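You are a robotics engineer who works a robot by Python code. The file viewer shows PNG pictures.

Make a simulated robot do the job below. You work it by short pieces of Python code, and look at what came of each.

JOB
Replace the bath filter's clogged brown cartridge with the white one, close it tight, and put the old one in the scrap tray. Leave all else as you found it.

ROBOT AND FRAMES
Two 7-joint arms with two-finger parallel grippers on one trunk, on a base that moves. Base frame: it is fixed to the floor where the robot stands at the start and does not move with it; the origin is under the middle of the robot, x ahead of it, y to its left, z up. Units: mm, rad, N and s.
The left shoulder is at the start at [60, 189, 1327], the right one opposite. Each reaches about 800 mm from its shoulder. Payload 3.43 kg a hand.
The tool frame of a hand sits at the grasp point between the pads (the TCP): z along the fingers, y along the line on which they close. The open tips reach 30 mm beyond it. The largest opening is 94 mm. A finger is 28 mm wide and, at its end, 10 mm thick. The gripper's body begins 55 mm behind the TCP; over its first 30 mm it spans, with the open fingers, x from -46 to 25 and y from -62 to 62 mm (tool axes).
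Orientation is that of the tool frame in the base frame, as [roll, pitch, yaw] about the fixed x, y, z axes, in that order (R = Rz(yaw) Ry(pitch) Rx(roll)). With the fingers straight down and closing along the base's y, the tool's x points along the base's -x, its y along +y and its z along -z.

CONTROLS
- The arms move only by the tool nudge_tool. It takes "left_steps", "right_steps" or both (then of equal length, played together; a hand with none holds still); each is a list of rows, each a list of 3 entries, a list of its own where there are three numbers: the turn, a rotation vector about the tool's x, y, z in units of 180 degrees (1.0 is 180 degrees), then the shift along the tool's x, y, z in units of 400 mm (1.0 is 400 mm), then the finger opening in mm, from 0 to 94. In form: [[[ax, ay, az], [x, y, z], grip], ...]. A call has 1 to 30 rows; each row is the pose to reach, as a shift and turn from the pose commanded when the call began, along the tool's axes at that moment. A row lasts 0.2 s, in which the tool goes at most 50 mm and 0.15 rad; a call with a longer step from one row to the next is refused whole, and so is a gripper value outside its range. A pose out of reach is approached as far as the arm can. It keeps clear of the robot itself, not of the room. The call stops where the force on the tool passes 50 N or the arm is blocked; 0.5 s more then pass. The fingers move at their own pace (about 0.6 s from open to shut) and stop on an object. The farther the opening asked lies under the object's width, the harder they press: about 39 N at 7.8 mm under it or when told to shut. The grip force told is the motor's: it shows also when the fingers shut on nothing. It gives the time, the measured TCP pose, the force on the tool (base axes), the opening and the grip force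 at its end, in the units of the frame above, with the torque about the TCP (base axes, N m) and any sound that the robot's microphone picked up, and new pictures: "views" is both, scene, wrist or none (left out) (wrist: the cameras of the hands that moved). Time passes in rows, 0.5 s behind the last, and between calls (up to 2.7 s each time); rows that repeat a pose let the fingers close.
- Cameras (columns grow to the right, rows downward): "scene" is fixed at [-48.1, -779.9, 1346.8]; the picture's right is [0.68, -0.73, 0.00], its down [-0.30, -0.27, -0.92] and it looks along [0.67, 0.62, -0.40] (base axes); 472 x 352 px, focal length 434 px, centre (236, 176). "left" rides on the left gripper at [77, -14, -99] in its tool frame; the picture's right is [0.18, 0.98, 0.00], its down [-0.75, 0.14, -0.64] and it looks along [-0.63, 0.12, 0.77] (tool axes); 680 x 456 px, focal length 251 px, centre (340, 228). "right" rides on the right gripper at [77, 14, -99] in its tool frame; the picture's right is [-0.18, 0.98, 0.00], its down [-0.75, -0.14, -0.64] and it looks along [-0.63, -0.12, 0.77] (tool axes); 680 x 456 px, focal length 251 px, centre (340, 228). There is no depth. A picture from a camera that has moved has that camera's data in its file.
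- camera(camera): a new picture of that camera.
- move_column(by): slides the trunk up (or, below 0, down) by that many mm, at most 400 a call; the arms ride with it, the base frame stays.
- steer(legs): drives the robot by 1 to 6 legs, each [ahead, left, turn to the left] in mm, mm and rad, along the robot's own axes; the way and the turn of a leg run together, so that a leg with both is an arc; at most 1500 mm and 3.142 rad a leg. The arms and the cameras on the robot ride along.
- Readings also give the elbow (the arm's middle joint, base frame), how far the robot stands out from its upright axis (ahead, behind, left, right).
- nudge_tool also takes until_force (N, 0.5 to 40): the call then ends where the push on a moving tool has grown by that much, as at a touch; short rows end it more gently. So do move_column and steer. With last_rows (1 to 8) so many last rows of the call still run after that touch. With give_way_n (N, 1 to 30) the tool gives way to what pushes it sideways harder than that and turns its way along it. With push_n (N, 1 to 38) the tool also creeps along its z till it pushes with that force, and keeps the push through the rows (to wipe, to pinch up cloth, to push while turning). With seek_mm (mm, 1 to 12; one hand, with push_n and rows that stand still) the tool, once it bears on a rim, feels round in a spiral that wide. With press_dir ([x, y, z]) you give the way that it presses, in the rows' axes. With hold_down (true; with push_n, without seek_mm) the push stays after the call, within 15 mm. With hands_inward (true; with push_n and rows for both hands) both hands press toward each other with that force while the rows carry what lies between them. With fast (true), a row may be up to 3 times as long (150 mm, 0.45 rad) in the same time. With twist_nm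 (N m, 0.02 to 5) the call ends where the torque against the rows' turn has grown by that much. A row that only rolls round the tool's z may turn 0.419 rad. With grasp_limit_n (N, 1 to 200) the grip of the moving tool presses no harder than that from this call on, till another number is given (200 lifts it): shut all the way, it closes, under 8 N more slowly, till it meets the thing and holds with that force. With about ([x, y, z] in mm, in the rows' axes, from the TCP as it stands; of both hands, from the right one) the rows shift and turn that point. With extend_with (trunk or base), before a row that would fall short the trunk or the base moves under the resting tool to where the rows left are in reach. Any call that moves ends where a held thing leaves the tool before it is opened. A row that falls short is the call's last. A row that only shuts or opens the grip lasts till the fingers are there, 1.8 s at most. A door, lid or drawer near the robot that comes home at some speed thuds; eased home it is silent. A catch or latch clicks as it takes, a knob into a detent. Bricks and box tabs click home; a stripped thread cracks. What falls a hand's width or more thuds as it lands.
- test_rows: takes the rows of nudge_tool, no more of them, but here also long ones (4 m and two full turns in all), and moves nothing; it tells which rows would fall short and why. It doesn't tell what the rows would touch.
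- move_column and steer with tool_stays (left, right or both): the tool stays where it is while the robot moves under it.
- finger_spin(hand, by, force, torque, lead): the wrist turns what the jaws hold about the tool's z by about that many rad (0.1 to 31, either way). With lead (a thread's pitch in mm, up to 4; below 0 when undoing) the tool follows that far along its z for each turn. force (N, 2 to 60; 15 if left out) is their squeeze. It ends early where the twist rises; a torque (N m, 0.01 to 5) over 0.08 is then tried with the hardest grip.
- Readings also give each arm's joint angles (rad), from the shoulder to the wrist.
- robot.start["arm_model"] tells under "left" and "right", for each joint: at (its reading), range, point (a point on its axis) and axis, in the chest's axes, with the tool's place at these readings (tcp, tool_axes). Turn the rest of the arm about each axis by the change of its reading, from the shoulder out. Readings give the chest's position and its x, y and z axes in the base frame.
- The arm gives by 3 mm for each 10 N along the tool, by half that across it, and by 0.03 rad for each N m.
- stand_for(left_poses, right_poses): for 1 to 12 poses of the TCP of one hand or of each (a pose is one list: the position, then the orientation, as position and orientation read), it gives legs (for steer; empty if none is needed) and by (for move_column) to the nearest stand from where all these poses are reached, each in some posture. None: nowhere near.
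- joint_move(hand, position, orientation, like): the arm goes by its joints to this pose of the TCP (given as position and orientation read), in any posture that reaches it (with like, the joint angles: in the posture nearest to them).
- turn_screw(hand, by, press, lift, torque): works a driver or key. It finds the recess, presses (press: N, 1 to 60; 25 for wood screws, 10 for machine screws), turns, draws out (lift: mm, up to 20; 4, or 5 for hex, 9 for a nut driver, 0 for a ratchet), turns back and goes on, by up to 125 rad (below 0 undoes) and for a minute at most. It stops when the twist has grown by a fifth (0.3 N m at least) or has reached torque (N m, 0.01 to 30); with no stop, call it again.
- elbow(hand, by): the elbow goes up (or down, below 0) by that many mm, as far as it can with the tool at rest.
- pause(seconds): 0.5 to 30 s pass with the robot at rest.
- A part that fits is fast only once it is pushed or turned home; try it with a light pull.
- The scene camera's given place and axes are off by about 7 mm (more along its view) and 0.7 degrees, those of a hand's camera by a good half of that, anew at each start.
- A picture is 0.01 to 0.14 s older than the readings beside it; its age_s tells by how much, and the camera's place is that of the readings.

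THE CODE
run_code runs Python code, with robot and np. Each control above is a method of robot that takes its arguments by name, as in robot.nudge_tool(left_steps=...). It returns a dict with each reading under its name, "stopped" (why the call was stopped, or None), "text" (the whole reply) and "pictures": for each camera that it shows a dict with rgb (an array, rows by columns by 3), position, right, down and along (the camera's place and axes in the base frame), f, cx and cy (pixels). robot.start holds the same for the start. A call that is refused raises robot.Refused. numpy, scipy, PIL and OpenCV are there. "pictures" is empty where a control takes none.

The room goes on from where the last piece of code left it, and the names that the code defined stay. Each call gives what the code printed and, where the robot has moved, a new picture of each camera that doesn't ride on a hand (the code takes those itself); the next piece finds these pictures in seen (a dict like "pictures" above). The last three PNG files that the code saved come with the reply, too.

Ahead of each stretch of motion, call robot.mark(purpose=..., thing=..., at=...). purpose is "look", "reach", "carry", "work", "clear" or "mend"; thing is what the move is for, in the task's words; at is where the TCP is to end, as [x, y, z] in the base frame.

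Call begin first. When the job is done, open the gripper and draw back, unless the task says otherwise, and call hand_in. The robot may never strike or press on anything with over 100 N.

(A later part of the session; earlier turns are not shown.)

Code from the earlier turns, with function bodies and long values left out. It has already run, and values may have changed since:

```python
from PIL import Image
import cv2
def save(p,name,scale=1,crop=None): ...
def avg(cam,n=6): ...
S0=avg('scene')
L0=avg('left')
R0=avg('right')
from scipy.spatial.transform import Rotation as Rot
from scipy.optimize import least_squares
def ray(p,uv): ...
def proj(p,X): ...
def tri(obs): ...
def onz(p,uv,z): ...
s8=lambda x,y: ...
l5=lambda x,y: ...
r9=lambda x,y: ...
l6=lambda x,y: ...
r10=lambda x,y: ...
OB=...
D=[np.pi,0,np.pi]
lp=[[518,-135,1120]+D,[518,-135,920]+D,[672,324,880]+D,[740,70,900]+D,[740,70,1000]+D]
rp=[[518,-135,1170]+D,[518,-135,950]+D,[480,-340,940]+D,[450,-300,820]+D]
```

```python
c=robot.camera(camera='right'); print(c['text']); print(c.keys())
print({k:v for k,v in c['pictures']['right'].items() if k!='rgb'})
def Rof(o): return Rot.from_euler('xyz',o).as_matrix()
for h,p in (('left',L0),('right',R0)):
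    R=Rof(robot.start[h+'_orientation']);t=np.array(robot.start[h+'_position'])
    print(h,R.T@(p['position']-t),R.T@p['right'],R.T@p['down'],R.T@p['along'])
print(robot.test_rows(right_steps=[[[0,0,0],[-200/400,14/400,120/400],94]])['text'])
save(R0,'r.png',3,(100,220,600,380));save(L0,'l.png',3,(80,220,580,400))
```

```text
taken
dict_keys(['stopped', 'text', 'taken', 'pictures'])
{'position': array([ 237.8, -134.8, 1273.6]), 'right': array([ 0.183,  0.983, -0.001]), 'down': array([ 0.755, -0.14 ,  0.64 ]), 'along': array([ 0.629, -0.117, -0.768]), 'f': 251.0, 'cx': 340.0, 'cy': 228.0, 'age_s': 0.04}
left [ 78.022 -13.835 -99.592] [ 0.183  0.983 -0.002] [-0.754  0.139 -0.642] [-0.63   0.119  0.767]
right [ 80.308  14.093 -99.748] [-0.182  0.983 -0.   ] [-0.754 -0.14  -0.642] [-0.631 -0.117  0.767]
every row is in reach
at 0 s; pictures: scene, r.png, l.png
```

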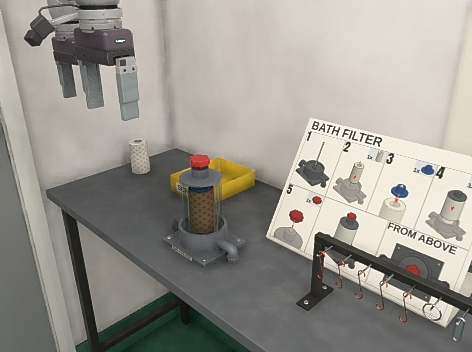

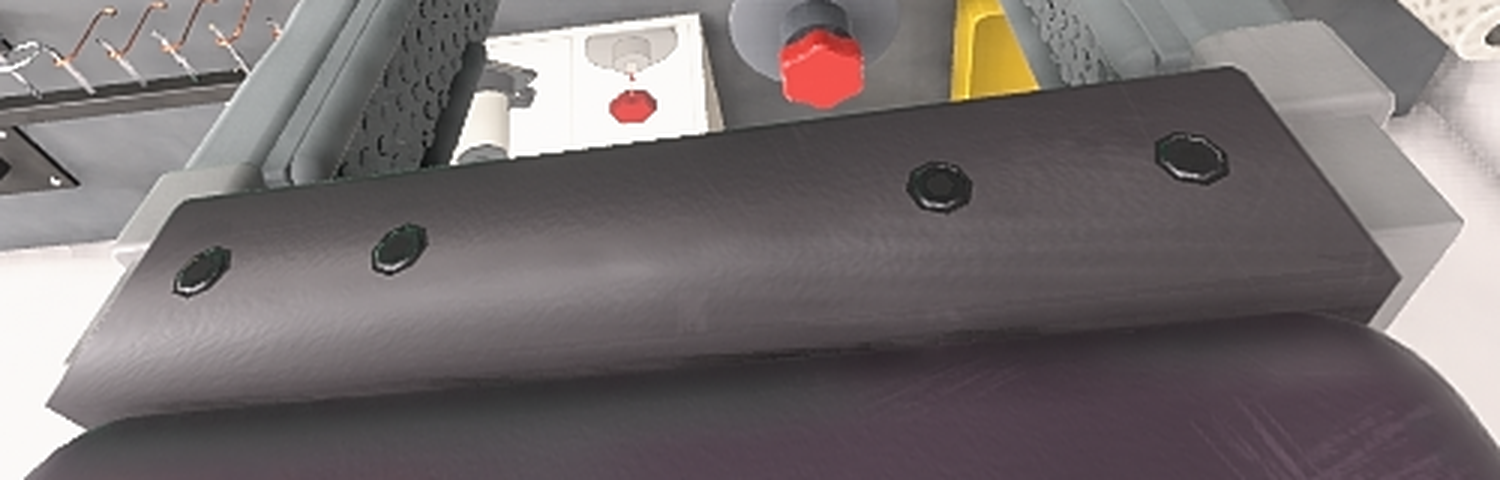

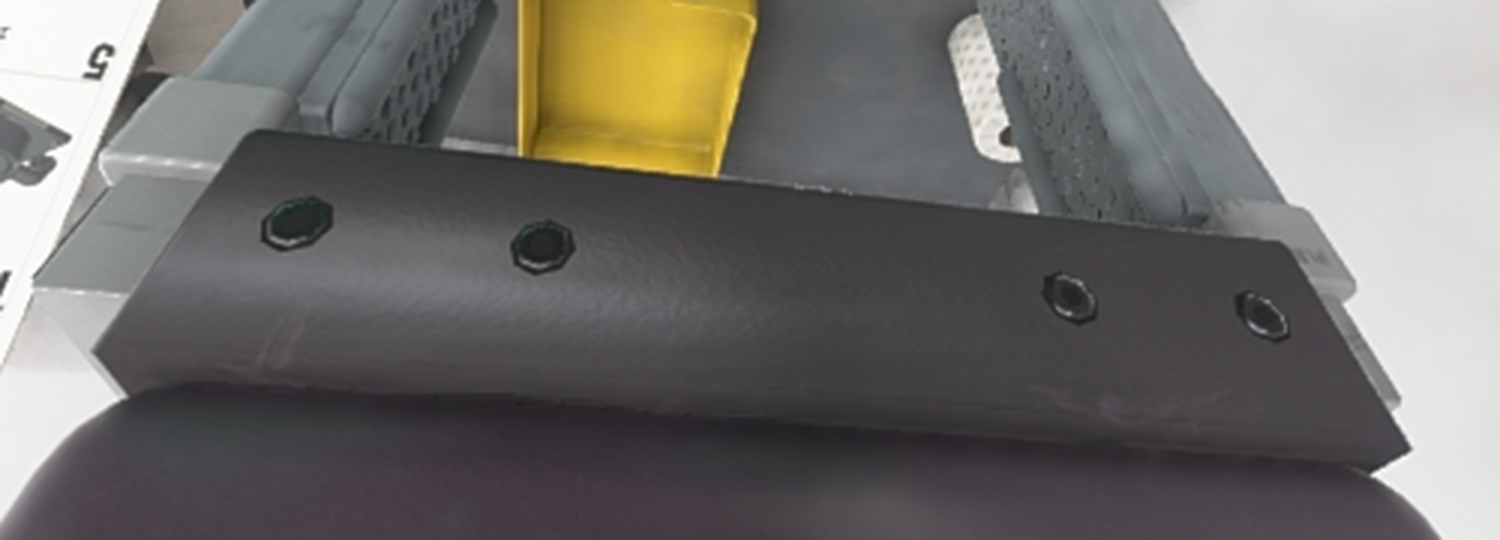

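```python
AM=robot.start['arm_model']
def fk_chest(h,q):
    m=AM[h];R=np.eye(3);t=np.zeros(3)
    for i in range(7):
        a=np.array(m['axis'][i]);a=a/np.linalg.norm(a);p=np.array(m['point'][i])
        Ri=Rot.from_rotvec(a*(q[i]-m['at'][i])).as_matrix()
        t=t+R@(p-Ri@p);R=R@Ri
    return R@np.array(m['tcp'])+t, R@np.array(m['tool_axes']).T
def Rdown(yaw=0): return Rot.from_euler('z',yaw).as_matrix()@np.diag([-1.,1,-1])
def orth(M):
    u,s,v=np.linalg.svd(M);return u@v
NOM={'left':(np.array([77,-14,-99.3]),orth(np.array([[0.1825,0.983,0],[-0.754,0.14,-0.642],[-0.631,0.117,0.767]]).T)),
     'right':(np.array([77,14,-99.3]),orth(np.array([[-0.1825,0.983,0],[-0.754,-0.14,-0.642],[-0.631,-0.117,0.767]]).T))}
def mkcam(t,C,f=251.,cx=340.,cy=228.): return dict(position=t,right=C[:,0],down=C[:,1],along=C[:,2],f=f,cx=cx,cy=cy)
def mount(h,x): return NOM[h][0]+x[:3],Rot.from_rotvec(x[3:6]).as_matrix()@NOM[h][1]
r5=lambda x,y:(180+x/5,130+y/5); lf5=lambda x,y:(160+x/5,130+y/5); r3=lambda x,y:(100+x/3,220+y/3); l3=lambda x,y:(80+x/3,220+y/3)
GF={'right':np.array([r5(357,222),r5(447,412),r5(1217,72),r5(1212,295),r3(202,271),r3(399,248),r3(939,187),r3(1192,158),r3(46,404),r3(1401,277),r3(183,201),r3(1240,66)]),
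    'left':np.array([lf5(461,127),lf5(465,355),lf5(1310,270),lf5(1229,452),l3(297,223),l3(542,247),l3(1070,297),l3(1262,316),l3(93,351),l3(1411,449),l3(248,129),l3(1288,243)])}
def gpts(g):
    w,zt,sx,sz,a,b,cx_,cy_,cz_,dx,dy,dz,yo=g
    return np.array([[w,-yo,zt],[-w,-yo,zt],[w,yo,zt],[-w,yo,zt],[sx,-a,sz],[sx,-b,sz],[sx,b,sz],[sx,a,sz],[cx_,-cy_,cz_],[cx_,cy_,cz_],[dx,-dy,dz],[dx,dy,dz]])
for h in GF:
    c=mkcam(*NOM[h])
    for i in range(4):
        o,d=ray(c,GF[h][i]);y=-47 if i<2 else 47
        print(h,o+d*(y-o[1])/d[1])
for i in range(12): print(*tri([(mkcam(*NOM[h]),GF[h][i]) for h in GF]))
CMD={'left':[np.array([397.7,112.2,1134.]),Rdown()],'right':[np.array([315.7,-149.3,1174.]),Rdown()]}
def row(h,p,R,g):
    p0,R0_=CMD[h]
    return [list(map(float,Rot.from_matrix(R0_.T@R).as_rotvec()/np.pi)),list(map(float,R0_.T@(np.array(p,float)-p0)/400)),float(g)]
sh=np.array([180,0,0])
Lp=[[520,50,1100],[518,-135,1080],[518,-135,920],[518,-135,1100],[720,65,1000],[720,65,880],[720,65,960],[672,324,960],[672,324,880]]
print(robot.test_rows(left_steps=[row('left',np.array(p)-sh,Rdown(-0.5),94) for p in Lp],right_steps=[row('right',np.array([480,-340,1100])-sh,Rdown(),94) for p in Lp])['text'])
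print(robot.test_rows(right_steps=[row('right',np.array(p)-sh,Rdown(),94) for p in [[518,-135,950],[518,-135,1190],[480,-340,1190],[480,-340,940],[440,-300,820],[480,30,1000],[480,30,820]]])['text'])
print(onz(R0,(330,10),100),onz(R0,(350,9),200))
```

```text
right [ 20.022 -47.     27.679]
right [ -7.44  -47.     28.548]
right [20.262 47.    26.991]
right [-6.253 47.    26.431]
left [ 18.144 -47.     18.275]
left [ -7.748 -47.     16.226]
left [12.241 47.    30.351]
left [-15.238  47.     30.128]
[ 16.41  -48.756  28.433] [array([0.025, 5.49 ]), array([ 1.888, -5.601])]
[-10.09  -47.934  25.772] [array([-0.844,  6.173]), array([ 2.848, -6.078])]
[14.779 47.901 31.92 ] [array([-0.895,  5.947]), array([ 2.464, -4.856])]
[-14.778  48.854  34.267] [array([-0.464,  4.618]), array([ 1.638, -3.965])]
[ 29.644 -38.001 -66.929] [array([-2.745,  9.358]), array([  5.082, -10.377])]
[ 27.854 -22.038 -65.618] [array([-1.789,  9.529]), array([  3.588, -10.069])]
[ 23.752  22.13  -62.587] [array([0.102, 9.433]), array([ 1.502, -8.674])]
[ 21.927  42.52  -61.259] [array([0.464, 9.672]), array([ 1.307, -8.307])]
[ 30.778 -43.682 -77.228] [array([-4.636,  9.924]), array([  7.454, -11.654])]
[ 19.015  52.999 -71.132] [array([ 1.995, 10.129]), array([-0.166, -8.557])]
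[ 28.452 -45.736 -58.323] [array([-2.291,  8.854]), array([ 4.989, -9.78 ])]
[ 22.338  50.205 -52.596] [array([-0.216,  9.443]), array([ 2.093, -7.766])]
every row is in reach
every row is in reach
[ 207.942 -165.877  100.   ] [219.884 -99.33  200.   ]
at 0 s; pictures: scene
```

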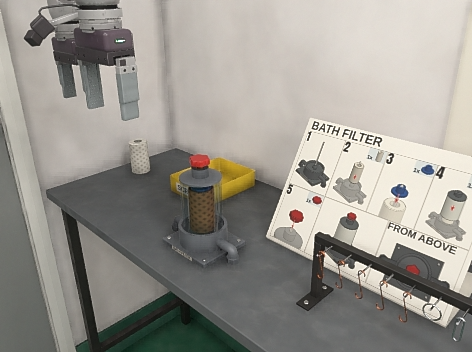

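```python
VIEWS={'L0':('left',CMD['left'][0].copy(),Rdown(),0.5),'R0':('right',CMD['right'][0].copy(),Rdown(),0.5)}
nm={id(S0):'S',id(L0):'L0',id(R0):'R0'}
OBS=[(k,nm[id(p)],uv,0.4 if k in 'ABC' or k=='rackscrew' else 0.8) for k,o in OB.items() for p,uv in o]
OBS.append(('D','R0',r9(846,605),0.4))
X0={k:tri(o)[0] for k,o in OB.items()};X0['D']=np.array([570,-72,800.])
SC=orth(np.array([S0['right'],S0['down'],S0['along']]).T)
def ba(verbose=True):
    ks=list(X0);vs=list(VIEWS)
    g0=np.array([13.5,30,25,-63,40,22,25,48,-74,25,48,-55,47.])
    def unpack(x):
        cal={'left':x[0:6],'right':x[6:12]};s=x[12:18];g=x[18:31]
        P=dict(zip(ks,x[31:31+3*len(ks)].reshape(-1,3)));dv=dict(zip(vs,x[31+3*len(ks):].reshape(-1,6)))
        cams={'S':mkcam(S0['position']+s[:3],Rot.from_rotvec(s[3:]).as_matrix()@SC,434.3,236,176)}
        for v in vs:
            h,t,R,sg=VIEWS[v];t=t+dv[v][:3];R=Rot.from_rotvec(dv[v][3:]).as_matrix()@R
            m,C=mount(h,cal[h]);cams[v]=mkcam(t+R@m,R@C)
        return cal,s,g,P,dv,cams
    def res(x):
        cal,s,g,P,dv,cams=unpack(x);r=[]
        for h in cal:
            r+=list(cal[h][:3]/3)+list(cal[h][3:]/0.008)
            e=proj(mkcam(*mount(h,cal[h])),gpts(g))-GF[h]
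            r+=list((e/np.array([1,1.5,1,1.5,.4,.4,.4,.4,.6,.6,1,1])[:,None]).ravel())
        r+=list(s[:3]/6)+list(s[3:]/0.012)+[(g[0]-13.5)/1,(g[1]-30)/1,(g[12]-47.2)/0.5,(g[11]+55)/2]
        for v in vs: r+=list(dv[v][:3]/VIEWS[v][3])+list(dv[v][3:]/0.0015)
        for k,v,uv,sg in OBS: r+=list((proj(cams[v],P[k])-uv)/sg)
        r+=[(P[k][2]-P['A'][2])/0.3 for k in 'BCD']+list((P['A']+P['D']-P['B']-P['C'])[:2]/0.5)+[(P['B']-P['A'])@(P['C']-P['A'])/100/0.5]
        return np.array(r)
    x=np.r_[np.zeros(18),g0,np.array([X0[k] for k in ks]).ravel(),np.zeros(6*len(vs))]
    sol=least_squares(res,x,x_scale='jac',loss='soft_l1',f_scale=2)
    cal,s,g,P,dv,cams=unpack(sol.x)
    sd=np.sqrt(np.diag(np.linalg.inv(sol.jac.T@sol.jac)))
    if verbose:
        print('cost',sol.cost,len(sol.fun),len(x));print(cal,s);print(g)
        for i,k in enumerate(ks): print(k,P[k],sd[31+3*i:34+3*i])
        print(dv);print('centre',sum(P[k] for k in 'ABCD')/4)
        print([(k,v,np.round(proj(cams[v],P[k])-uv,1)) for k,v,uv,sg in OBS if np.linalg.norm(proj(cams[v],P[k])-uv)>0.8])
    return cal,P,cams,dv
CAL,P,CAMS,DV=ba()
```

```text
cost 12.602871712965332 130 70
{'left': array([-0.139,  1.003,  1.795, -0.006,  0.005,  0.003]), 'right': array([-5.036,  0.046,  0.354,  0.   , -0.003,  0.003])} [-2.012 -3.005 -4.286  0.003  0.017  0.008]
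[ 13.865  29.586  23.954 -63.597  39.663  21.759  23.462  47.265 -73.744  23.177  47.606 -54.747  47.647]
A [ 462.488 -194.777  793.984] [2.37  1.415 3.255]
B [467.119 -68.964 794.019] [2.351 1.021 3.261]
C [ 568.265 -198.622  794.022] [3.026 1.515 3.267]
knob [ 518.208 -132.885  995.074] [2.121 1.362 2.449]
white [670.392 327.499 886.72 ] [6.061 5.178 5.787]
trayNL [645.086 143.635 829.854] [4.482 2.316 4.981]
tabNL [399.749 426.987 779.341] [2.845 5.689 6.788]
rackscrew [ 563.892 -432.59   788.7  ] [3.131 2.516 3.497]
D [573.028 -72.87  794.014] [3.031 1.224 3.267]
{'L0': array([-0.089, -0.018,  0.101, -0.001,  0.   ,  0.   ]), 'R0': array([ 0.103,  0.039, -0.072, -0.   , -0.   , -0.   ])}
centre [ 517.725 -133.808  794.01 ]
[('knob', 'S', array([-0.2,  0.9])), ('white', 'S', array([ 0. , -0.8])), ('white', 'L0', array([ 0.6, -0.7]))]
at 0 s; pictures: none, as the robot has not moved
```

```python
robot.mark(purpose='reach',thing='red knob of the bath filter',at=[496,-149,1174])
r=robot.steer(legs=[[180,0,0]]);print(r['text'])
r_st=r
R1=avg('right',4);L1=avg('left',4)
save(R1,'r.png',2);save(L1,'l.png',2)
def camtcp(h,p):
    C=orth(np.array([p['right'],p['down'],p['along']]).T);R=C@NOM[h][1].T
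    return p['position']-R@NOM[h][0],R
def eul(R): return Rot.from_matrix(R@Rdown().T).as_euler('zyx')[::-1]
for h,p in (('left',L1),('right',R1)):
    t,R=camtcp(h,p);print(h,t,eul(R),fk_chest(h,r[h+'_joint angles'])[0])
```

```text
time: 2.1
left_position: [581.2, 111.1, 1133.0]
left_orientation: [-3.141, -0.002, -3.14]
left_ft_force: [0.5, 0.5, 0.5]
left_moment: [0.02, 0.0, 0.0]
left_opening: 94.0
left_grasp_force: 0.0
left_joint angles: [-0.223, 0.367, 0.407, 1.897, 0.0, 0.473, 0.223]
left_elbow: [428.5, 143.5, 1564.3]
right_position: [497.7, -150.4, 1172.4]
right_orientation: [-3.141, -0.004, 3.141]
right_ft_force: [0.1, -0.2, 0.3]
right_moment: [0.02, -0.02, -0.02]
right_opening: 94.1
right_grasp_force: 0.1
right_joint angles: [-0.152, 0.099, 0.356, 2.267, 0.0, 0.421, 0.152]
right_elbow: [355.7, -171.4, 1614.7]
trunk travel left (down, up): [-899.0, 91.0]
robot x, y, heading: [180.4, 1.6, -0.0]
stands out: [450.0, 234.0, 267.0, 264.0]
chest position: [183.7, -0.5, 1326.1]
chest axes: [[1.0, 0.0, -0.003], [0.0, 1.0, 0.0001], [0.003, -0.0001, 1.0]]
left [ 578.075  112.575 1133.683] [-0.     0.004  0.002] [ 395.866  112.528 -192.026]
right [ 497.295 -149.367 1173.292] [0.001 0.005 0.   ] [ 313.777 -149.577 -151.728]
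at 2 s; pictures: scene, r.png, l.png
```

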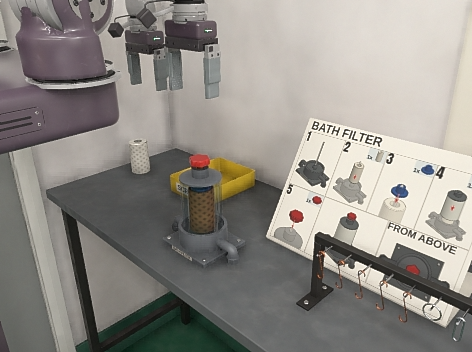

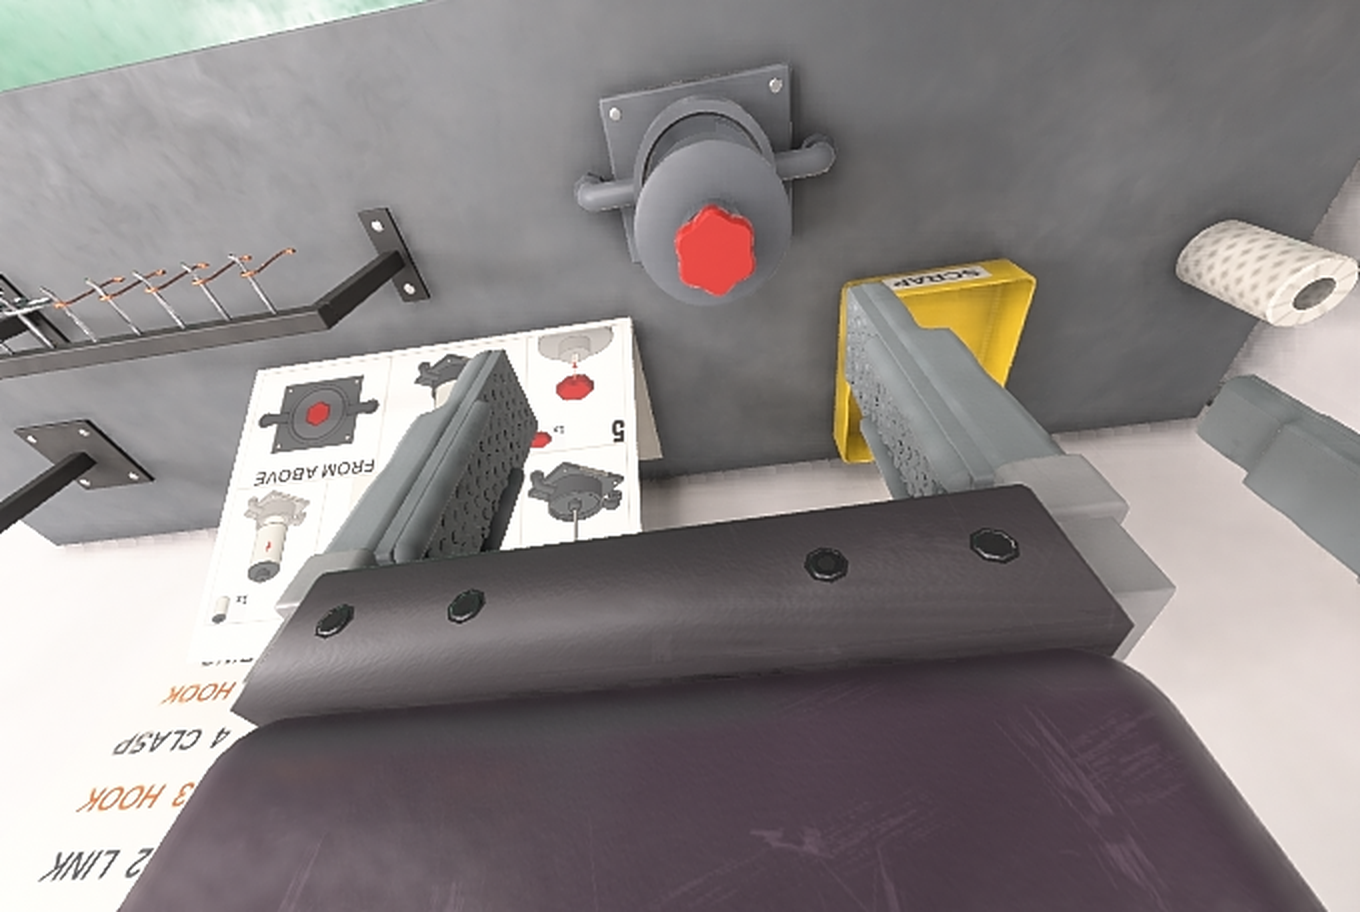

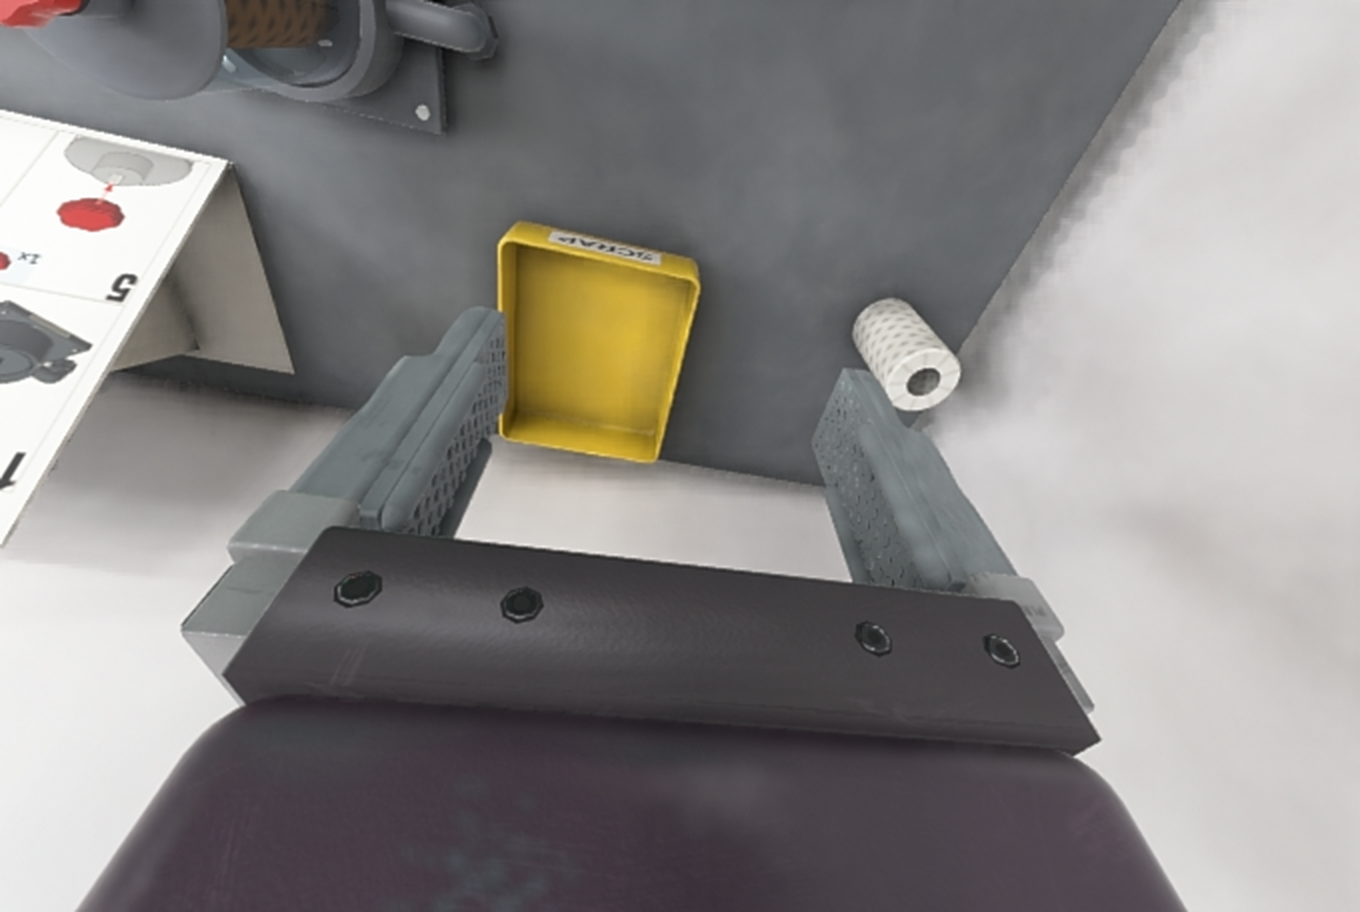

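```python
R1=avg('right',4);L1=avg('left',4)
for h,p in (('left',L1),('right',R1)):
    t,R=camtcp(h,p);print(h,t,eul(R))
save(R1,'r.png',9,(280,25,430,165))
def mosaic(items,name):
    ims=[]
    for p,crop,sc in items:
        im=Image.fromarray(np.asarray(p['rgb'] if isinstance(p,dict) else p).astype(np.uint8)).crop(crop);ims.append(im.resize((int(im.width*sc),int(im.height*sc)),Image.LANCZOS))
    M=Image.new('RGB',(sum(i.width for i in ims),max(i.height for i in ims)));x=0
    for i in ims: M.paste(i,(x,0));x+=i.width
    M.save(name)
mosaic([(R1,(580,100,680,180),8),(L1,(415,140,490,215),8)],'l.png')
def blob(p,uv,rad=5):
    a=np.asarray(p['rgb'],float).mean(2);u,v=uv
    for _ in range(3):
        x0,y0=max(int(round(u))-rad,0),max(int(round(v))-rad,0)
        w=a[y0:y0+2*rad,x0:x0+2*rad];bg=np.median(w);w=np.clip((w-bg)/(w.max()-bg)-0.3,0,0.4)
        yy,xx=np.mgrid[:w.shape[0],:w.shape[1]];u=x0+.5+(w*xx).sum()/w.sum();v=y0+.5+(w*yy).sum()/w.sum()
    return np.array([u,v])
print(blob(R1,(307.5,57)),blob(R1,(388,42)),blob(R1,(188.5,113)),blob(R1,(204.5,144.5)),blob(L1,(211,56.5),7))
print(blob(R0,r9(279,283)),r9(279,283))
```

```text
left [ 578.075  112.575 1133.683] [-0.     0.004  0.002]
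right [ 497.295 -149.367 1173.292] [0.001 0.005 0.   ]
[306.751  56.266] [387.119  42.278] [188.472 113.047] [204.581 144.535] [211.415  56.385]
[330.292 160.27 ] (331.0, 161.44444444444446)
at 2 s; pictures: r.png, l.png
```

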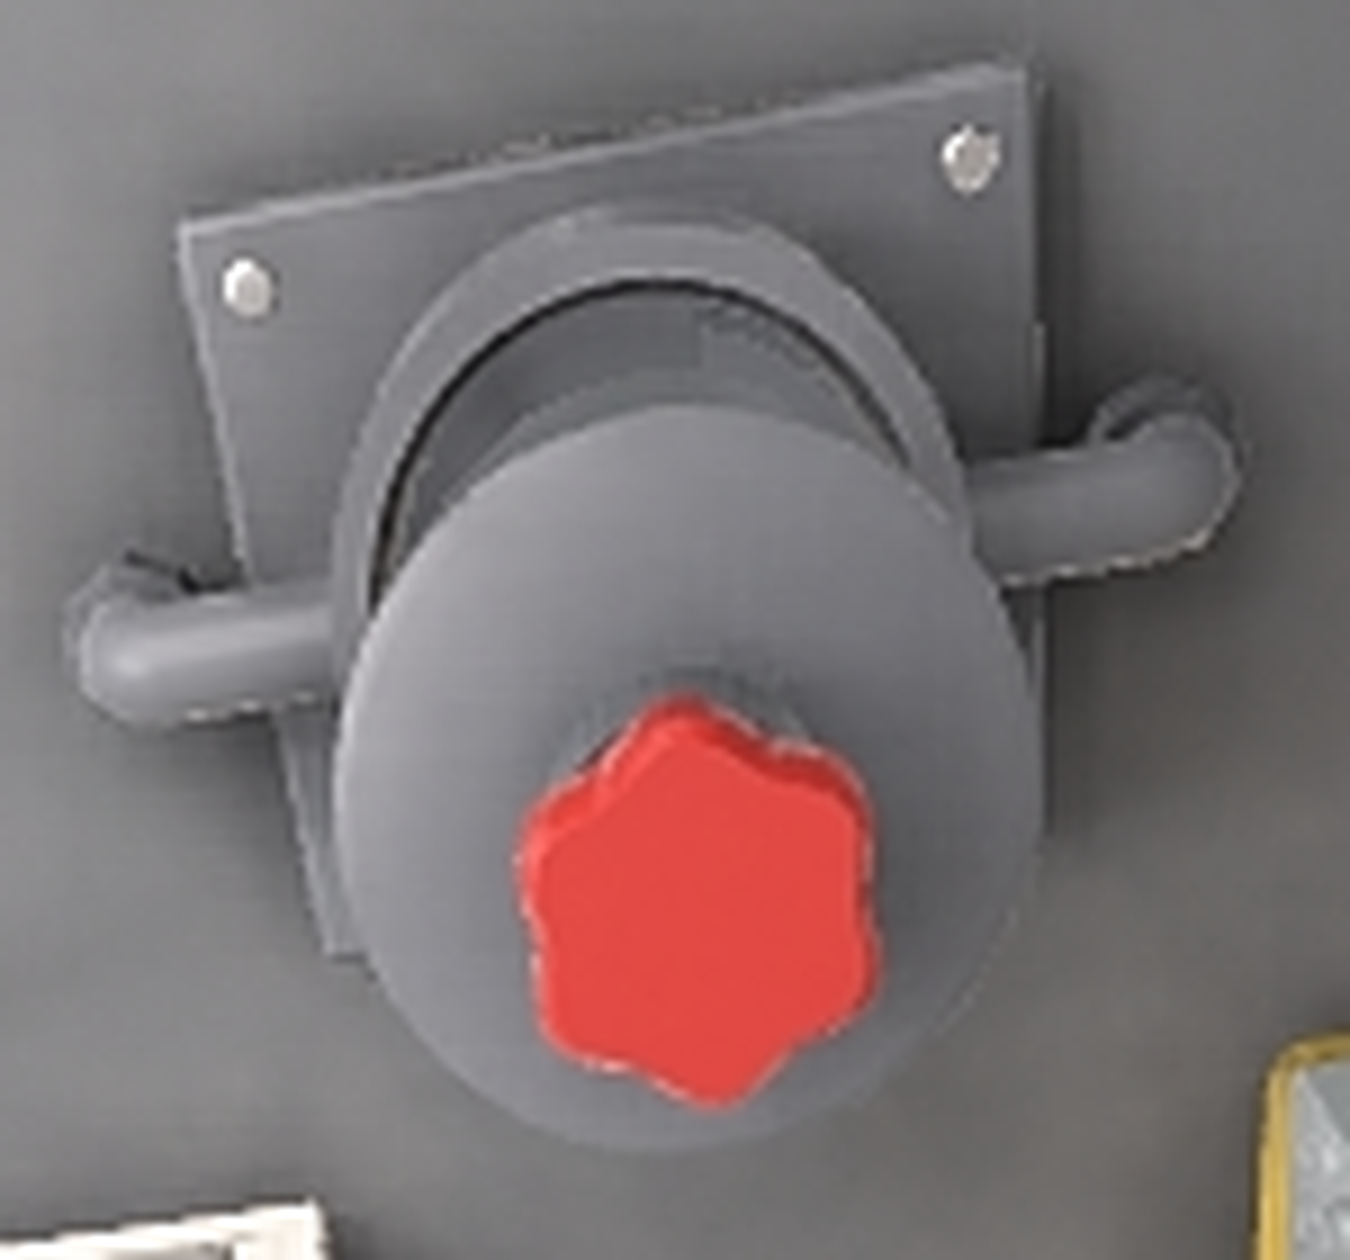

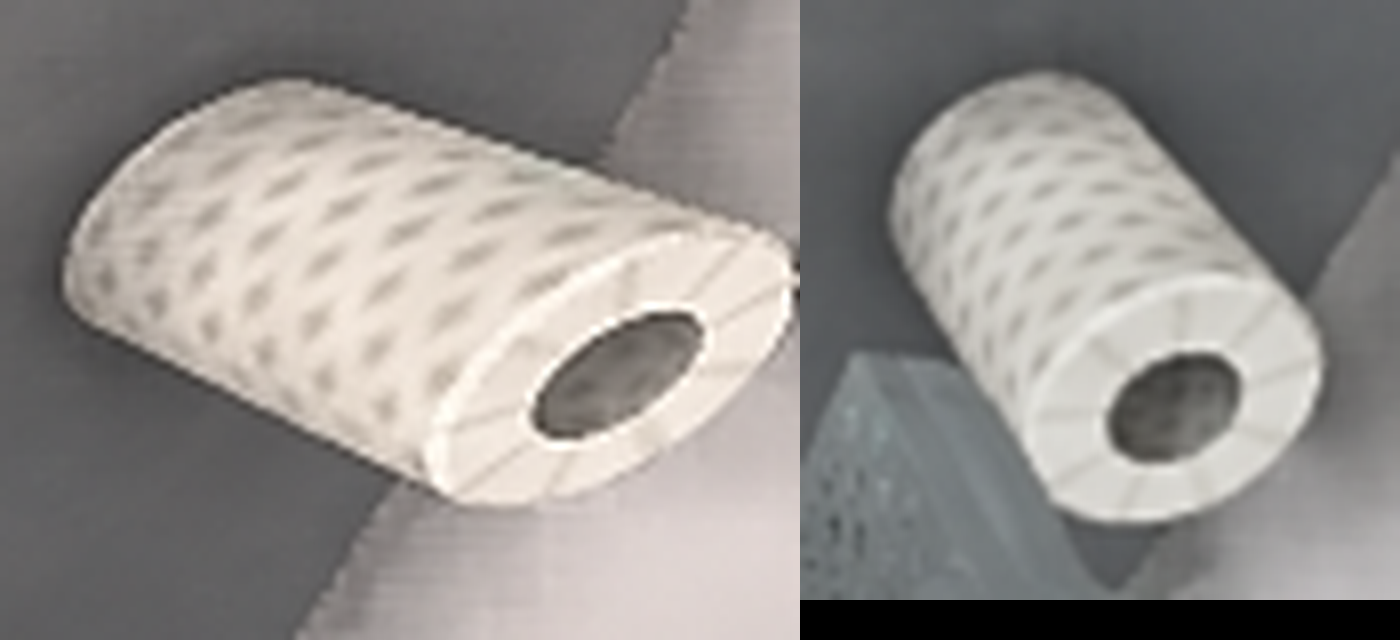

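```python
def Rtilt(rx,ry,rz): return Rot.from_euler('xyz',[rx,ry,rz]).as_matrix()@Rdown()
VIEWS['R0']=('right',np.array([315.7,-149.3,1174.]),Rtilt(0,0.0025,0),0.5)
VIEWS['L0']=('left',np.array([397.7,112.2,1134.]),Rtilt(0,0.0,0.001),0.5)
VIEWS['R1']=('right',np.array([496.8,-149.7,1173.3]),Rtilt(0,0.0045,0),0.6)
VIEWS['L1']=('left',np.array([579,112,1133.3]),Rtilt(0,0.0025,0.001),0.6)
q9=lambda x,y:(280+x/9,25+y/9)
lob1=[q9(685,733),q9(860,803),q9(870,990),q9(716,1110),q9(550,1040),q9(528,860)]
lob0=[r9(658,945),r9(785,985),r9(787,1080),r9(670,1138),r9(558,1100),r9(543,1003)]
for i in range(6):
    OBS+=[('k%d'%i,'R1',lob1[i],0.8),('k%d'%i,'R0',lob0[i],0.8)];X0['k%d'%i]=onz(CAMS['R0'],lob0[i],995)
OBS+=[('A','R1',q9(248,287),.4),('B','R1',q9(968,158),.4),('knob','R1',q9(701,928),.8),('rackscrew','R1',(204.6,144.5),.4),('D','L1',(211.4,56.4),.5),
 ('white','R1',(580+617/8,100+377/8),.5),('white','L1',(415+374/8,140+410/8),.5),('trayNL','L1',(349.5,140.5),1),('trayNL','R1',(518,138.5),1),
 ('card','R1',q9(317,1203),.6),('card','R0',r9(298,850),.6),('card','L1',(115.5,80.5),.8)]
X0['card']=np.array([660,-220,790.])
CAL,P,CAMS,DV=ba()
K=np.array([P['k%d'%i] for i in range(6)]);kc=K.mean(0);print(kc)
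K=np.array([onz(CAMS['R1'],u,P['knob'][2]) for u in lob1]);d=K-K.mean(0);print(K.mean(0),np.hypot(d[:,0],d[:,1]),np.degrees(np.arctan2(d[:,1],d[:,0])))
def circ(c,r,z,n=60):
    a=np.linspace(0,2*np.pi,n);return np.c_[c[0]+r*np.cos(a),c[1]+r*np.sin(a),np.full(n,z)]
def overlay(p,cam,curves,crop,sc):
    im=Image.fromarray(np.asarray(p['rgb']).astype(np.uint8)).crop(crop);im=np.array(im.resize((int(im.width*sc),int(im.height*sc)),Image.LANCZOS))
    for c in curves:
        uv=(proj(cam,np.atleast_2d(c))-crop[:2])*sc
        for u in uv: cv2.circle(im,(int(u[0]),int(u[1])),1,(0,255,0),-1)
    return im
def hcat(ims,name):
    H=max(i.shape[0] for i in ims);Image.fromarray(np.hstack([np.pad(i,((0,H-i.shape[0]),(0,0),(0,0))) for i in ims])).save(name)
ax=P['knob'][:2];zk=P['knob'][2]
def rz(cam,uv,ax):
    o,d=ray(cam,uv);s=((ax-o[:2])@d[:2])/(d[:2]@d[:2]);X=o+s*d;return round(np.linalg.norm(X[:2]-ax),1),round(X[2],1)
def zr(cam,uv,ax,r):
    o,d=ray(cam,uv);s=((ax-o[:2])@d[:2])/(d[:2]@d[:2]);X=o+s*d;m=np.linalg.norm(X[:2]-ax);return round((o+d*(s-np.sqrt(r*r-m*m)/np.linalg.norm(d[:2])))[2],1)
for n,u in dict(lidL=(471,385),lidR=(818,370),bossL=(575,350),bossR=(712,345),cartL=(553,600),cartR=(756,600),ringL=(466,760),ringR=(860,745)).items(): print(n,rz(CAMS['S'],s8(*u),ax))
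for n,u,rr in [('knobbot',(640,298),21),('bosstop',(642,318),19),('bossbot',(645,390),19),('cap',(648,500),26),('ring',(665,850),58),('plate',(668,985),58)]: print(n,zr(CAMS['S'],s8(*u),ax,rr))
print('white bottom',zr(CAMS['S'],s8(168,353),P['white'][:2],30),rz(CAMS['S'],s8(84,220),P['white'][:2]),rz(CAMS['S'],s8(232,220),P['white'][:2]))
```

```text
cost 14.495814390879666 190 103
{'left': array([ 0.121,  1.069,  1.917, -0.006,  0.003,  0.003]), 'right': array([-4.679, -0.028,  0.58 , -0.   , -0.007,  0.003])} [-1.677 -3.816 -4.118  0.003  0.017  0.008]
[ 13.88   29.565  24.34  -63.653  39.532  21.686  23.853  47.127 -73.759  23.508  47.48  -54.803  47.633]
A [ 463.282 -194.939  793.219] [1.688 0.931 2.221]
B [468.057 -68.995 793.247] [1.658 0.747 2.229]
C [ 569.524 -198.863  793.251] [2.018 1.038 2.238]
knob [ 519.125 -133.308  994.569] [1.337 0.854 2.   ]
white [674.519 331.784 883.76 ] [2.417 2.625 3.491]
trayNL [645.716 144.014 829.638] [2.385 1.489 3.415]
tabNL [400.243 427.958 778.444] [2.496 4.804 5.796]
rackscrew [ 564.886 -433.052  788.012] [2.03  1.739 2.597]
D [574.475 -72.931 793.246] [1.952 0.891 2.232]
k0 [ 497.216 -132.476  994.619] [1.666 0.879 3.33 ]
k1 [ 507.751 -113.408  997.105] [1.775 0.905 3.396]
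k2 [ 528.955 -114.449  998.368] [2.07  0.935 3.619]
k3 [ 540.78  -135.048  997.296] [2.281 0.949 3.791]
k4 [ 528.531 -153.75   996.4  ] [2.095 0.963 3.669]
k5 [ 508.004 -152.861  993.216] [1.813 0.941 3.479]
card [ 635.325 -226.837  783.553] [2.402 1.588 3.202]
{'L0': array([-0.056,  0.081,  0.14 , -0.   ,  0.   , -0.   ]), 'R0': array([ 0.117, -0.006, -0.054, -0.   , -0.   , -0.001]), 'R1': array([ 0.039,  0.024,  0.028,  0.   , -0.   ,  0.   ]), 'L1': array([-0.109, -0.095, -0.113, -0.   ,  0.   , -0.   ])}
centre [ 518.834 -133.932  793.241]
[('knob', 'S', array([-0.1,  0.9])), ('white', 'L0', array([ 1.2, -0.4]))]
[ 518.539 -133.665  996.167]
[ 519.148 -133.52   994.569] [21.942 22.793 22.328 22.827 22.718 22.236] [ 176.777  117.858   59.77    -3.283  -63.688 -121.271]
lidL (np.float64(46.6), np.float64(952.7))
lidR (np.float64(47.5), np.float64(951.8))
bossL (np.float64(18.1), np.float64(960.5))
bossR (np.float64(18.9), np.float64(959.9))
cartL (np.float64(28.4), np.float64(884.9))
cartR (np.float64(28.2), np.float64(881.2))
ringL (np.float64(55.9), np.float64(836.8))
ringR (np.float64(56.3), np.float64(833.8))
knobbot 983.6
bosstop 977.0
bossbot 956.1
cap 926.8
ring 836.9
plate 793.4
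white bottom 781.3 (np.float64(29.7), np.float64(829.9)) (np.float64(27.9), np.float64(823.6))
at 2 s; pictures: none, as the robot has not moved
```

```python
from scipy.spatial.transform import Slerp
CMD={'left':[np.array([579.,112,1133.3]),Rdown()],'right':[np.array([496.8,-149.7,1173.3]),Rtilt(0,0.003,0)]}
GR={'left':94,'right':94}
def plan(h,wps,R1_=None,g=None,v=42,rad=40,acc=14,n=None,vend=None,gspan=(0,0.8),rspan=(0,1)):
    p0,R0_=CMD[h];pts=[p0]+[np.array(w,float) for w in wps]
    if R1_ is None: R1_=R0_
    if g is None: g=GR[h]
    Q=[pts[0]]
    for i in range(1,len(pts)-1):
        a,b,c=pts[i-1:i+2];ra=rad[i-1] if hasattr(rad,'__len__') else rad
        la,lc=np.linalg.norm(a-b),np.linalg.norm(c-b)
        A=b+(a-b)/la*min(ra,la*(0.5 if i>1 else 0.95));C=b+(c-b)/lc*min(ra,lc*(0.5 if i<len(pts)-2 else 0.95))
        Q+=[(1-t)**2*A+2*t*(1-t)*b+t*t*C for t in np.linspace(0,1,12)]
    Q=np.array(Q+[pts[-1]]);s=np.r_[0,np.cumsum(np.linalg.norm(np.diff(Q,axis=0),axis=1)+1e-9)];Lh=s[-1]
    rv=Rot.from_matrix(R0_.T@R1_).as_rotvec();ang=np.linalg.norm(rv)/(rspan[1]-rspan[0])
    def prof(n):
        k=np.arange(n);w=np.minimum(np.minimum((k+1)/2.5,(n-k)/3.),1);return np.cumsum(w)/w.sum(),w.max()/w.sum()
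    if n is None:
        n=1
        while prof(n)[1]*Lh>min(v,acc*(n+1)/2) or prof(n)[1]*ang>0.14: n+=1
    out=[]
    for f in prof(n)[0]:
        p=np.array([np.interp(f*Lh,s,Q[:,j]) for j in range(3)])
        fr=np.clip((f-rspan[0])/(rspan[1]-rspan[0]),0,1);fg=np.clip((f-gspan[0])/(gspan[1]-gspan[0]),0,1)
        out.append((p,R0_@Rot.from_rotvec(rv*fr).as_matrix(),GR[h]+(g-GR[h])*fg))
    return out
LOG=[]
def meas(h,r,pic=None):
    Cx=np.array(r['chest axes']).T;tc,Rc=fk_chest(h,r[h+'_joint angles'])
    ts=[np.array(r[h+'_position']),np.array(r['chest position'])+Cx@tc];Rs=[Rof(r[h+'_orientation']),Cx@Rc]
    if pic is None: pic=robot.camera(camera=h)['pictures'][h]
    t,R=camtcp(h,pic);ts.append(t);Rs.append(R)
    return np.mean(ts,0),orth(sum(Rs)),np.array(ts)
def rep(r,hs):
    print('t',r['time'],'stopped:',r['stopped'],'chest',r['chest position'],r['trunk travel left (down, up)'])
    std=('time','left_','right_','trunk','robot x','stands','chest')
    for l in r['text'].split('\n'):
        if not l.startswith(std) or 'mean' in l: print('  >',l)
    for h in hs:
        t,R,ts=meas(h,r);M[h]=(t,R)
        print(h,'cmd',CMD[h][0],eul(CMD[h][1]),'meas',t.round(1),eul(R),'spread',ts.std(0).round(1));print('   F',r[h+'_ft_force'],'M',r[h+'_moment'],'open',r[h+'_opening'],'grip',r[h+'_grasp_force'],'q',r[h+'_joint angles'])
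    LOG.append(r)
M={}
def go(left=None,right=None,**kw):
    pl={k:v for k,v in (('left',left),('right',right)) if v}
    n=max(len(v) for v in pl.values())
    a={h+'_steps':[row(h,*w) for w in v+[v[-1]]*(n-len(v))] for h,v in pl.items()}
    r=robot.nudge_tool(**a,**kw)
    for h,v in pl.items():
        CMD[h]=[v[-1][0].copy(),v[-1][1].copy()];GR[h]=v[-1][2]
    rep(r,list(pl));return r
robot.mark(purpose='reach',thing='red knob of the bath filter',at=[519,-133.7,1009])
r=go(right=plan('right',[[519,-133.7,1090],[519,-133.7,1040]],Rdown(-0.038),g=66))
R2=avg('right',3);save(R2,'r.png',4,(200,40,540,320))
```

```text
t 4.3 stopped: None chest [180.7, -0.5, 1326.9] [-899.0, 91.0]
  > right joints allow a turn about the tool's z of: [5.585, -6.109]
right cmd [ 519.  -133.7 1040. ] [-0.     0.    -0.038] meas [ 515.8 -132.9 1041. ] [-0.002 -0.001 -0.034] spread [0.5 0.6 0.8]
   F [0.5, 0.2, -0.5] M [0.01, -0.01, -0.03] open 67.0 grip 0.1 q [-0.202, 0.497, 0.557, 2.028, -0.044, 0.058, 0.279]
at 4 s; pictures: scene, r.png
```

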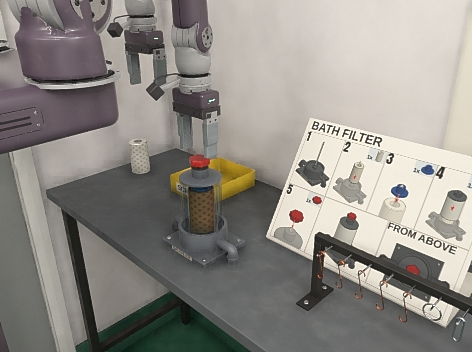

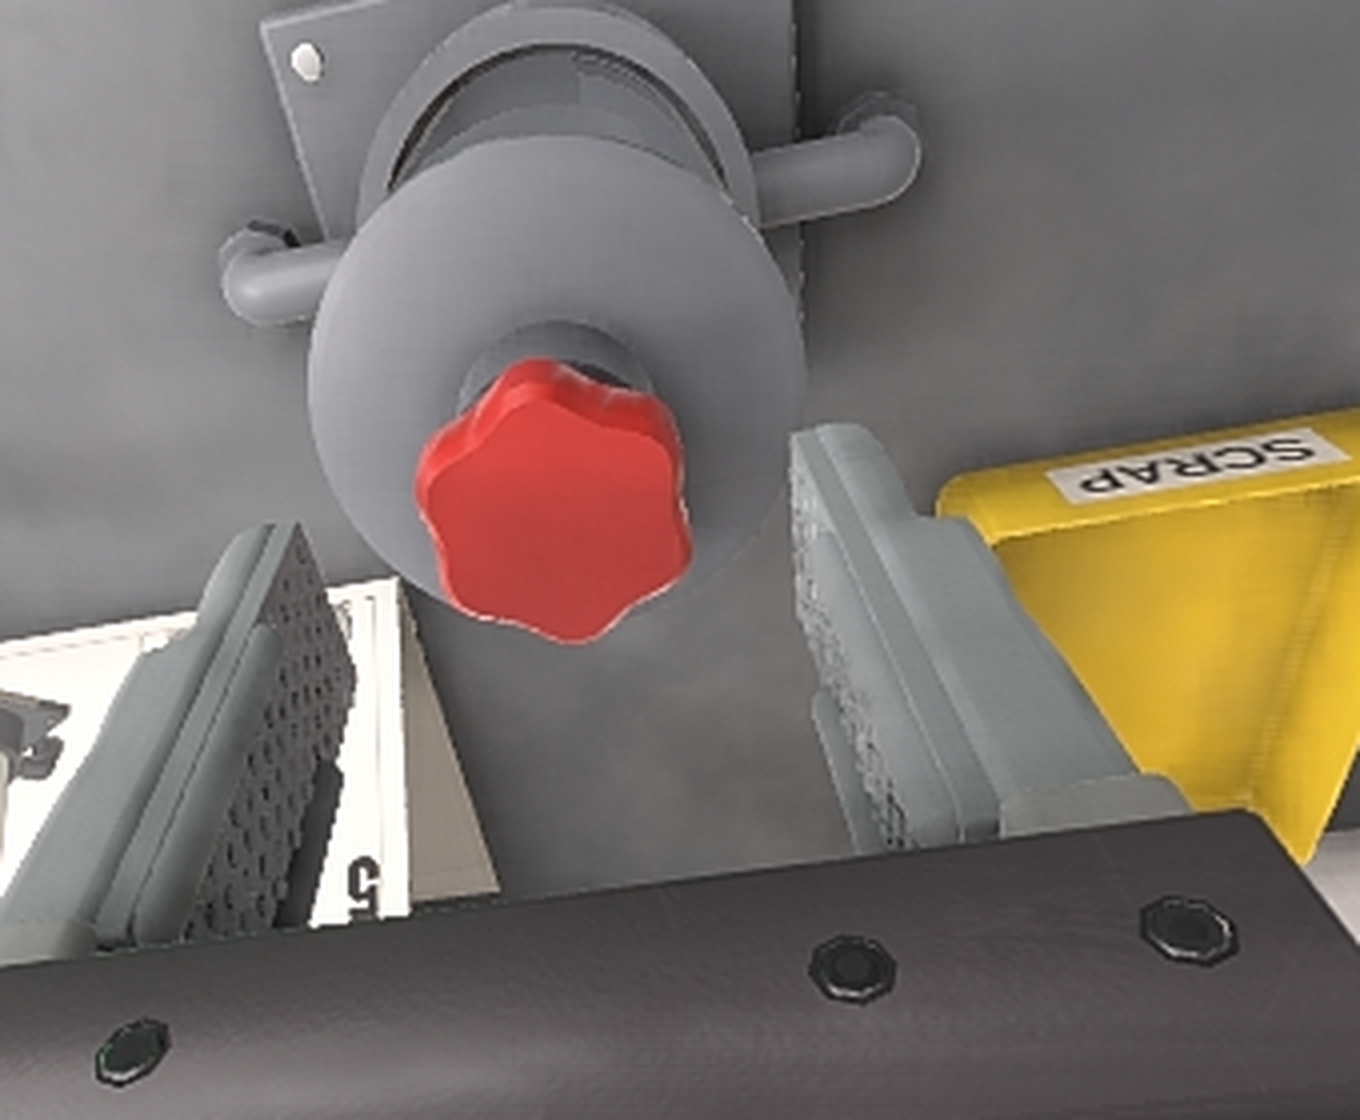

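```python
print(r['text'])
t,R,ts=meas('right',r,R2);print(ts)
VIEWS['R2']=('right',t,R,0.6)
q4=lambda x,y:(200+x/4,40+y/4)
# red outline -> lobed fit
def redpts(p,roi):
    a=np.asarray(p['rgb'],float);m=(a[...,0]-(a[...,1]+a[...,2])/2)
    x0,y0,x1,y1=roi;mm=cv2.resize(m[y0:y1,x0:x1],None,fx=4,fy=4,interpolation=cv2.INTER_CUBIC)
    cs,_=cv2.findContours((mm>np.percentile(mm[mm>60],50)/2).astype(np.uint8),cv2.RETR_EXTERNAL,cv2.CHAIN_APPROX_NONE)
    c=max(cs,key=cv2.contourArea)[:,0];return (c+.5)/4+[x0,y0]
lob2=[q4(538,400),q4(664,448),q4(686,568),q4(578,642),q4(455,603),q4(427,492)]
for i in range(6): OBS.append(('k%d'%i,'R2',lob2[i],1.0))
OBS+=[('A','R2',q4(307,62),.4),('card','R2',q4(396,577),.6)]
CAL,P,CAMS,DV=ba(False)
K=np.array([onz(CAMS['R2'],u,P['knob'][2]) for u in lob2]);OBS.append(('knob','R2',proj(CAMS['R2'],K.mean(0)),0.5))
CAL,P,CAMS,DV=ba()
K=np.array([onz(CAMS['R2'],u,P['knob'][2]) for u in lob2]);d=K-K.mean(0);print(K.mean(0),np.hypot(d[:,0],d[:,1]),np.degrees(np.arctan2(d[:,1],d[:,0])))
S2=avg('scene',4)
def fingers(t,R,op):
    out=[]
    for s in (-1,1):
        for y in (op/2,op/2+10):
            c=np.array([[14,s*y,0],[14,s*y,30],[-14,s*y,30],[-14,s*y,0]])
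            out+=[t+np.linspace(c[i],c[i+1],12)@R.T for i in range(3)]
    return out
ax=P['knob'][:2];zk=P['knob'][2]
cur=[circ(ax,22.5,zk),circ(ax,47.5,zk-40),circ(ax,18.5,zk-40),circ(ax,56,zk-159)]+fingers(t,R,67)
hcat([overlay(S2,CAMS['S'],cur,(165,110,240,250),7),overlay(R2,CAMS['R2'],cur,(220,20,460,260),4)],'o.png')
```

```text
time: 4.3
left_position: [577.6, 111.7, 1133.2]
left_orientation: [-3.141, 0.0, -3.14]
left_ft_force: [0.9, -0.5, -0.4]
left_moment: [-0.03, -0.04, 0.0]
left_opening: 94.0
left_grasp_force: 0.0
left_joint angles: [-0.223, 0.365, 0.407, 1.897, 0.0, 0.471, 0.223]
left_elbow: [425.3, 145.8, 1566.1]
right_position: [516.5, -133.5, 1040.1]
right_orientation: [-3.139, 0.0, 3.109]
right_ft_force: [0.5, 0.2, -0.5]
right_moment: [0.01, -0.01, -0.03]
right_opening: 67.0
right_grasp_force: 0.1
right_joint angles: [-0.202, 0.497, 0.557, 2.028, -0.044, 0.058, 0.279]
right_elbow: [462.5, -143.6, 1516.1]
right joints allow a turn about the tool's z of: [5.585, -6.109]
trunk travel left (down, up): [-899.0, 91.0]
robot x, y, heading: [180.2, 1.6, -0.0]
stands out: [448.0, 234.0, 267.0, 266.0]
chest position: [180.7, -0.5, 1326.9]
chest axes: [[1.0, 0.0, -0.0015], [0.0, 1.0, 0.0], [0.0015, 0.0, 1.0]]
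[[ 516.5   -133.5   1040.1  ]
 [ 515.313 -133.138 1042.142]
 [ 515.616 -132.154 1040.804]]
cost 18.95425189064344 214 109
{'left': array([-0.08 ,  1.092,  1.861, -0.006,  0.005,  0.003]), 'right': array([-4.875, -0.032,  0.546,  0.   , -0.006,  0.003])} [-1.61  -4.268 -3.745  0.003  0.018  0.008]
[ 13.87   29.585  24.233 -63.656  39.498  21.667  23.732  47.087 -73.752  23.413  47.44  -54.812  47.622]
A [ 462.854 -195.109  792.68 ] [1.294 0.799 2.109]
B [467.68  -69.088 792.707] [1.302 0.669 2.117]
C [ 568.999 -199.074  792.709] [1.62  0.933 2.126]
knob [ 519.226 -133.541  994.114] [1.133 0.6   1.902]
white [674.624 332.22  882.771] [2.27  2.581 3.317]
trayNL [645.524 144.057 828.905] [2.168 1.454 3.313]
tabNL [399.878 428.346 777.902] [2.309 4.739 5.711]
rackscrew [ 564.518 -433.387  787.408] [1.653 1.635 2.487]
D [573.989 -73.076 792.706] [1.58  0.82  2.122]
k0 [ 498.092 -132.164  992.947] [1.46  0.685 3.181]
k1 [ 507.687 -114.28   997.239] [1.658 0.695 3.386]
k2 [ 529.038 -114.484  997.056] [2.005 0.686 3.447]
k3 [ 541.284 -134.978  994.648] [2.224 0.745 3.591]
k4 [ 528.982 -153.735  994.232] [1.862 0.855 3.234]
k5 [ 508.975 -152.797  991.677] [1.584 0.832 3.134]
card [ 634.788 -227.307  782.658] [2.038 1.39  3.07 ]
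{'L0': array([-0.056,  0.108,  0.141, -0.   ,  0.   ,  0.   ]), 'R0': array([ 0.055, -0.039, -0.138, -0.   , -0.   , -0.001]), 'R1': array([ 0.163, -0.015, -0.034,  0.   ,  0.   ,  0.   ]), 'L1': array([-0.123, -0.1  , -0.137, -0.   ,  0.   , -0.   ]), 'R2': array([-0.022,  0.056,  0.205,  0.   , -0.   ,  0.   ])}
centre [ 518.38  -134.087  792.701]
[('knob', 'S', array([-0. ,  0.9])), ('white', 'L0', array([ 1.3, -0.4])), ('k1', 'R0', array([-0.7,  0.4])), ('k1', 'R2', array([ 0.9, -0.5])), ('k3', 'R2', array([-0.1,  0.9]))]
[ 519.274 -133.577  994.114] [21.391 21.242 22.171 21.705 22.042 21.475] [ 175.124  118.101   59.597   -3.363  -64.772 -120.698]
at 4 s; pictures: o.png
```

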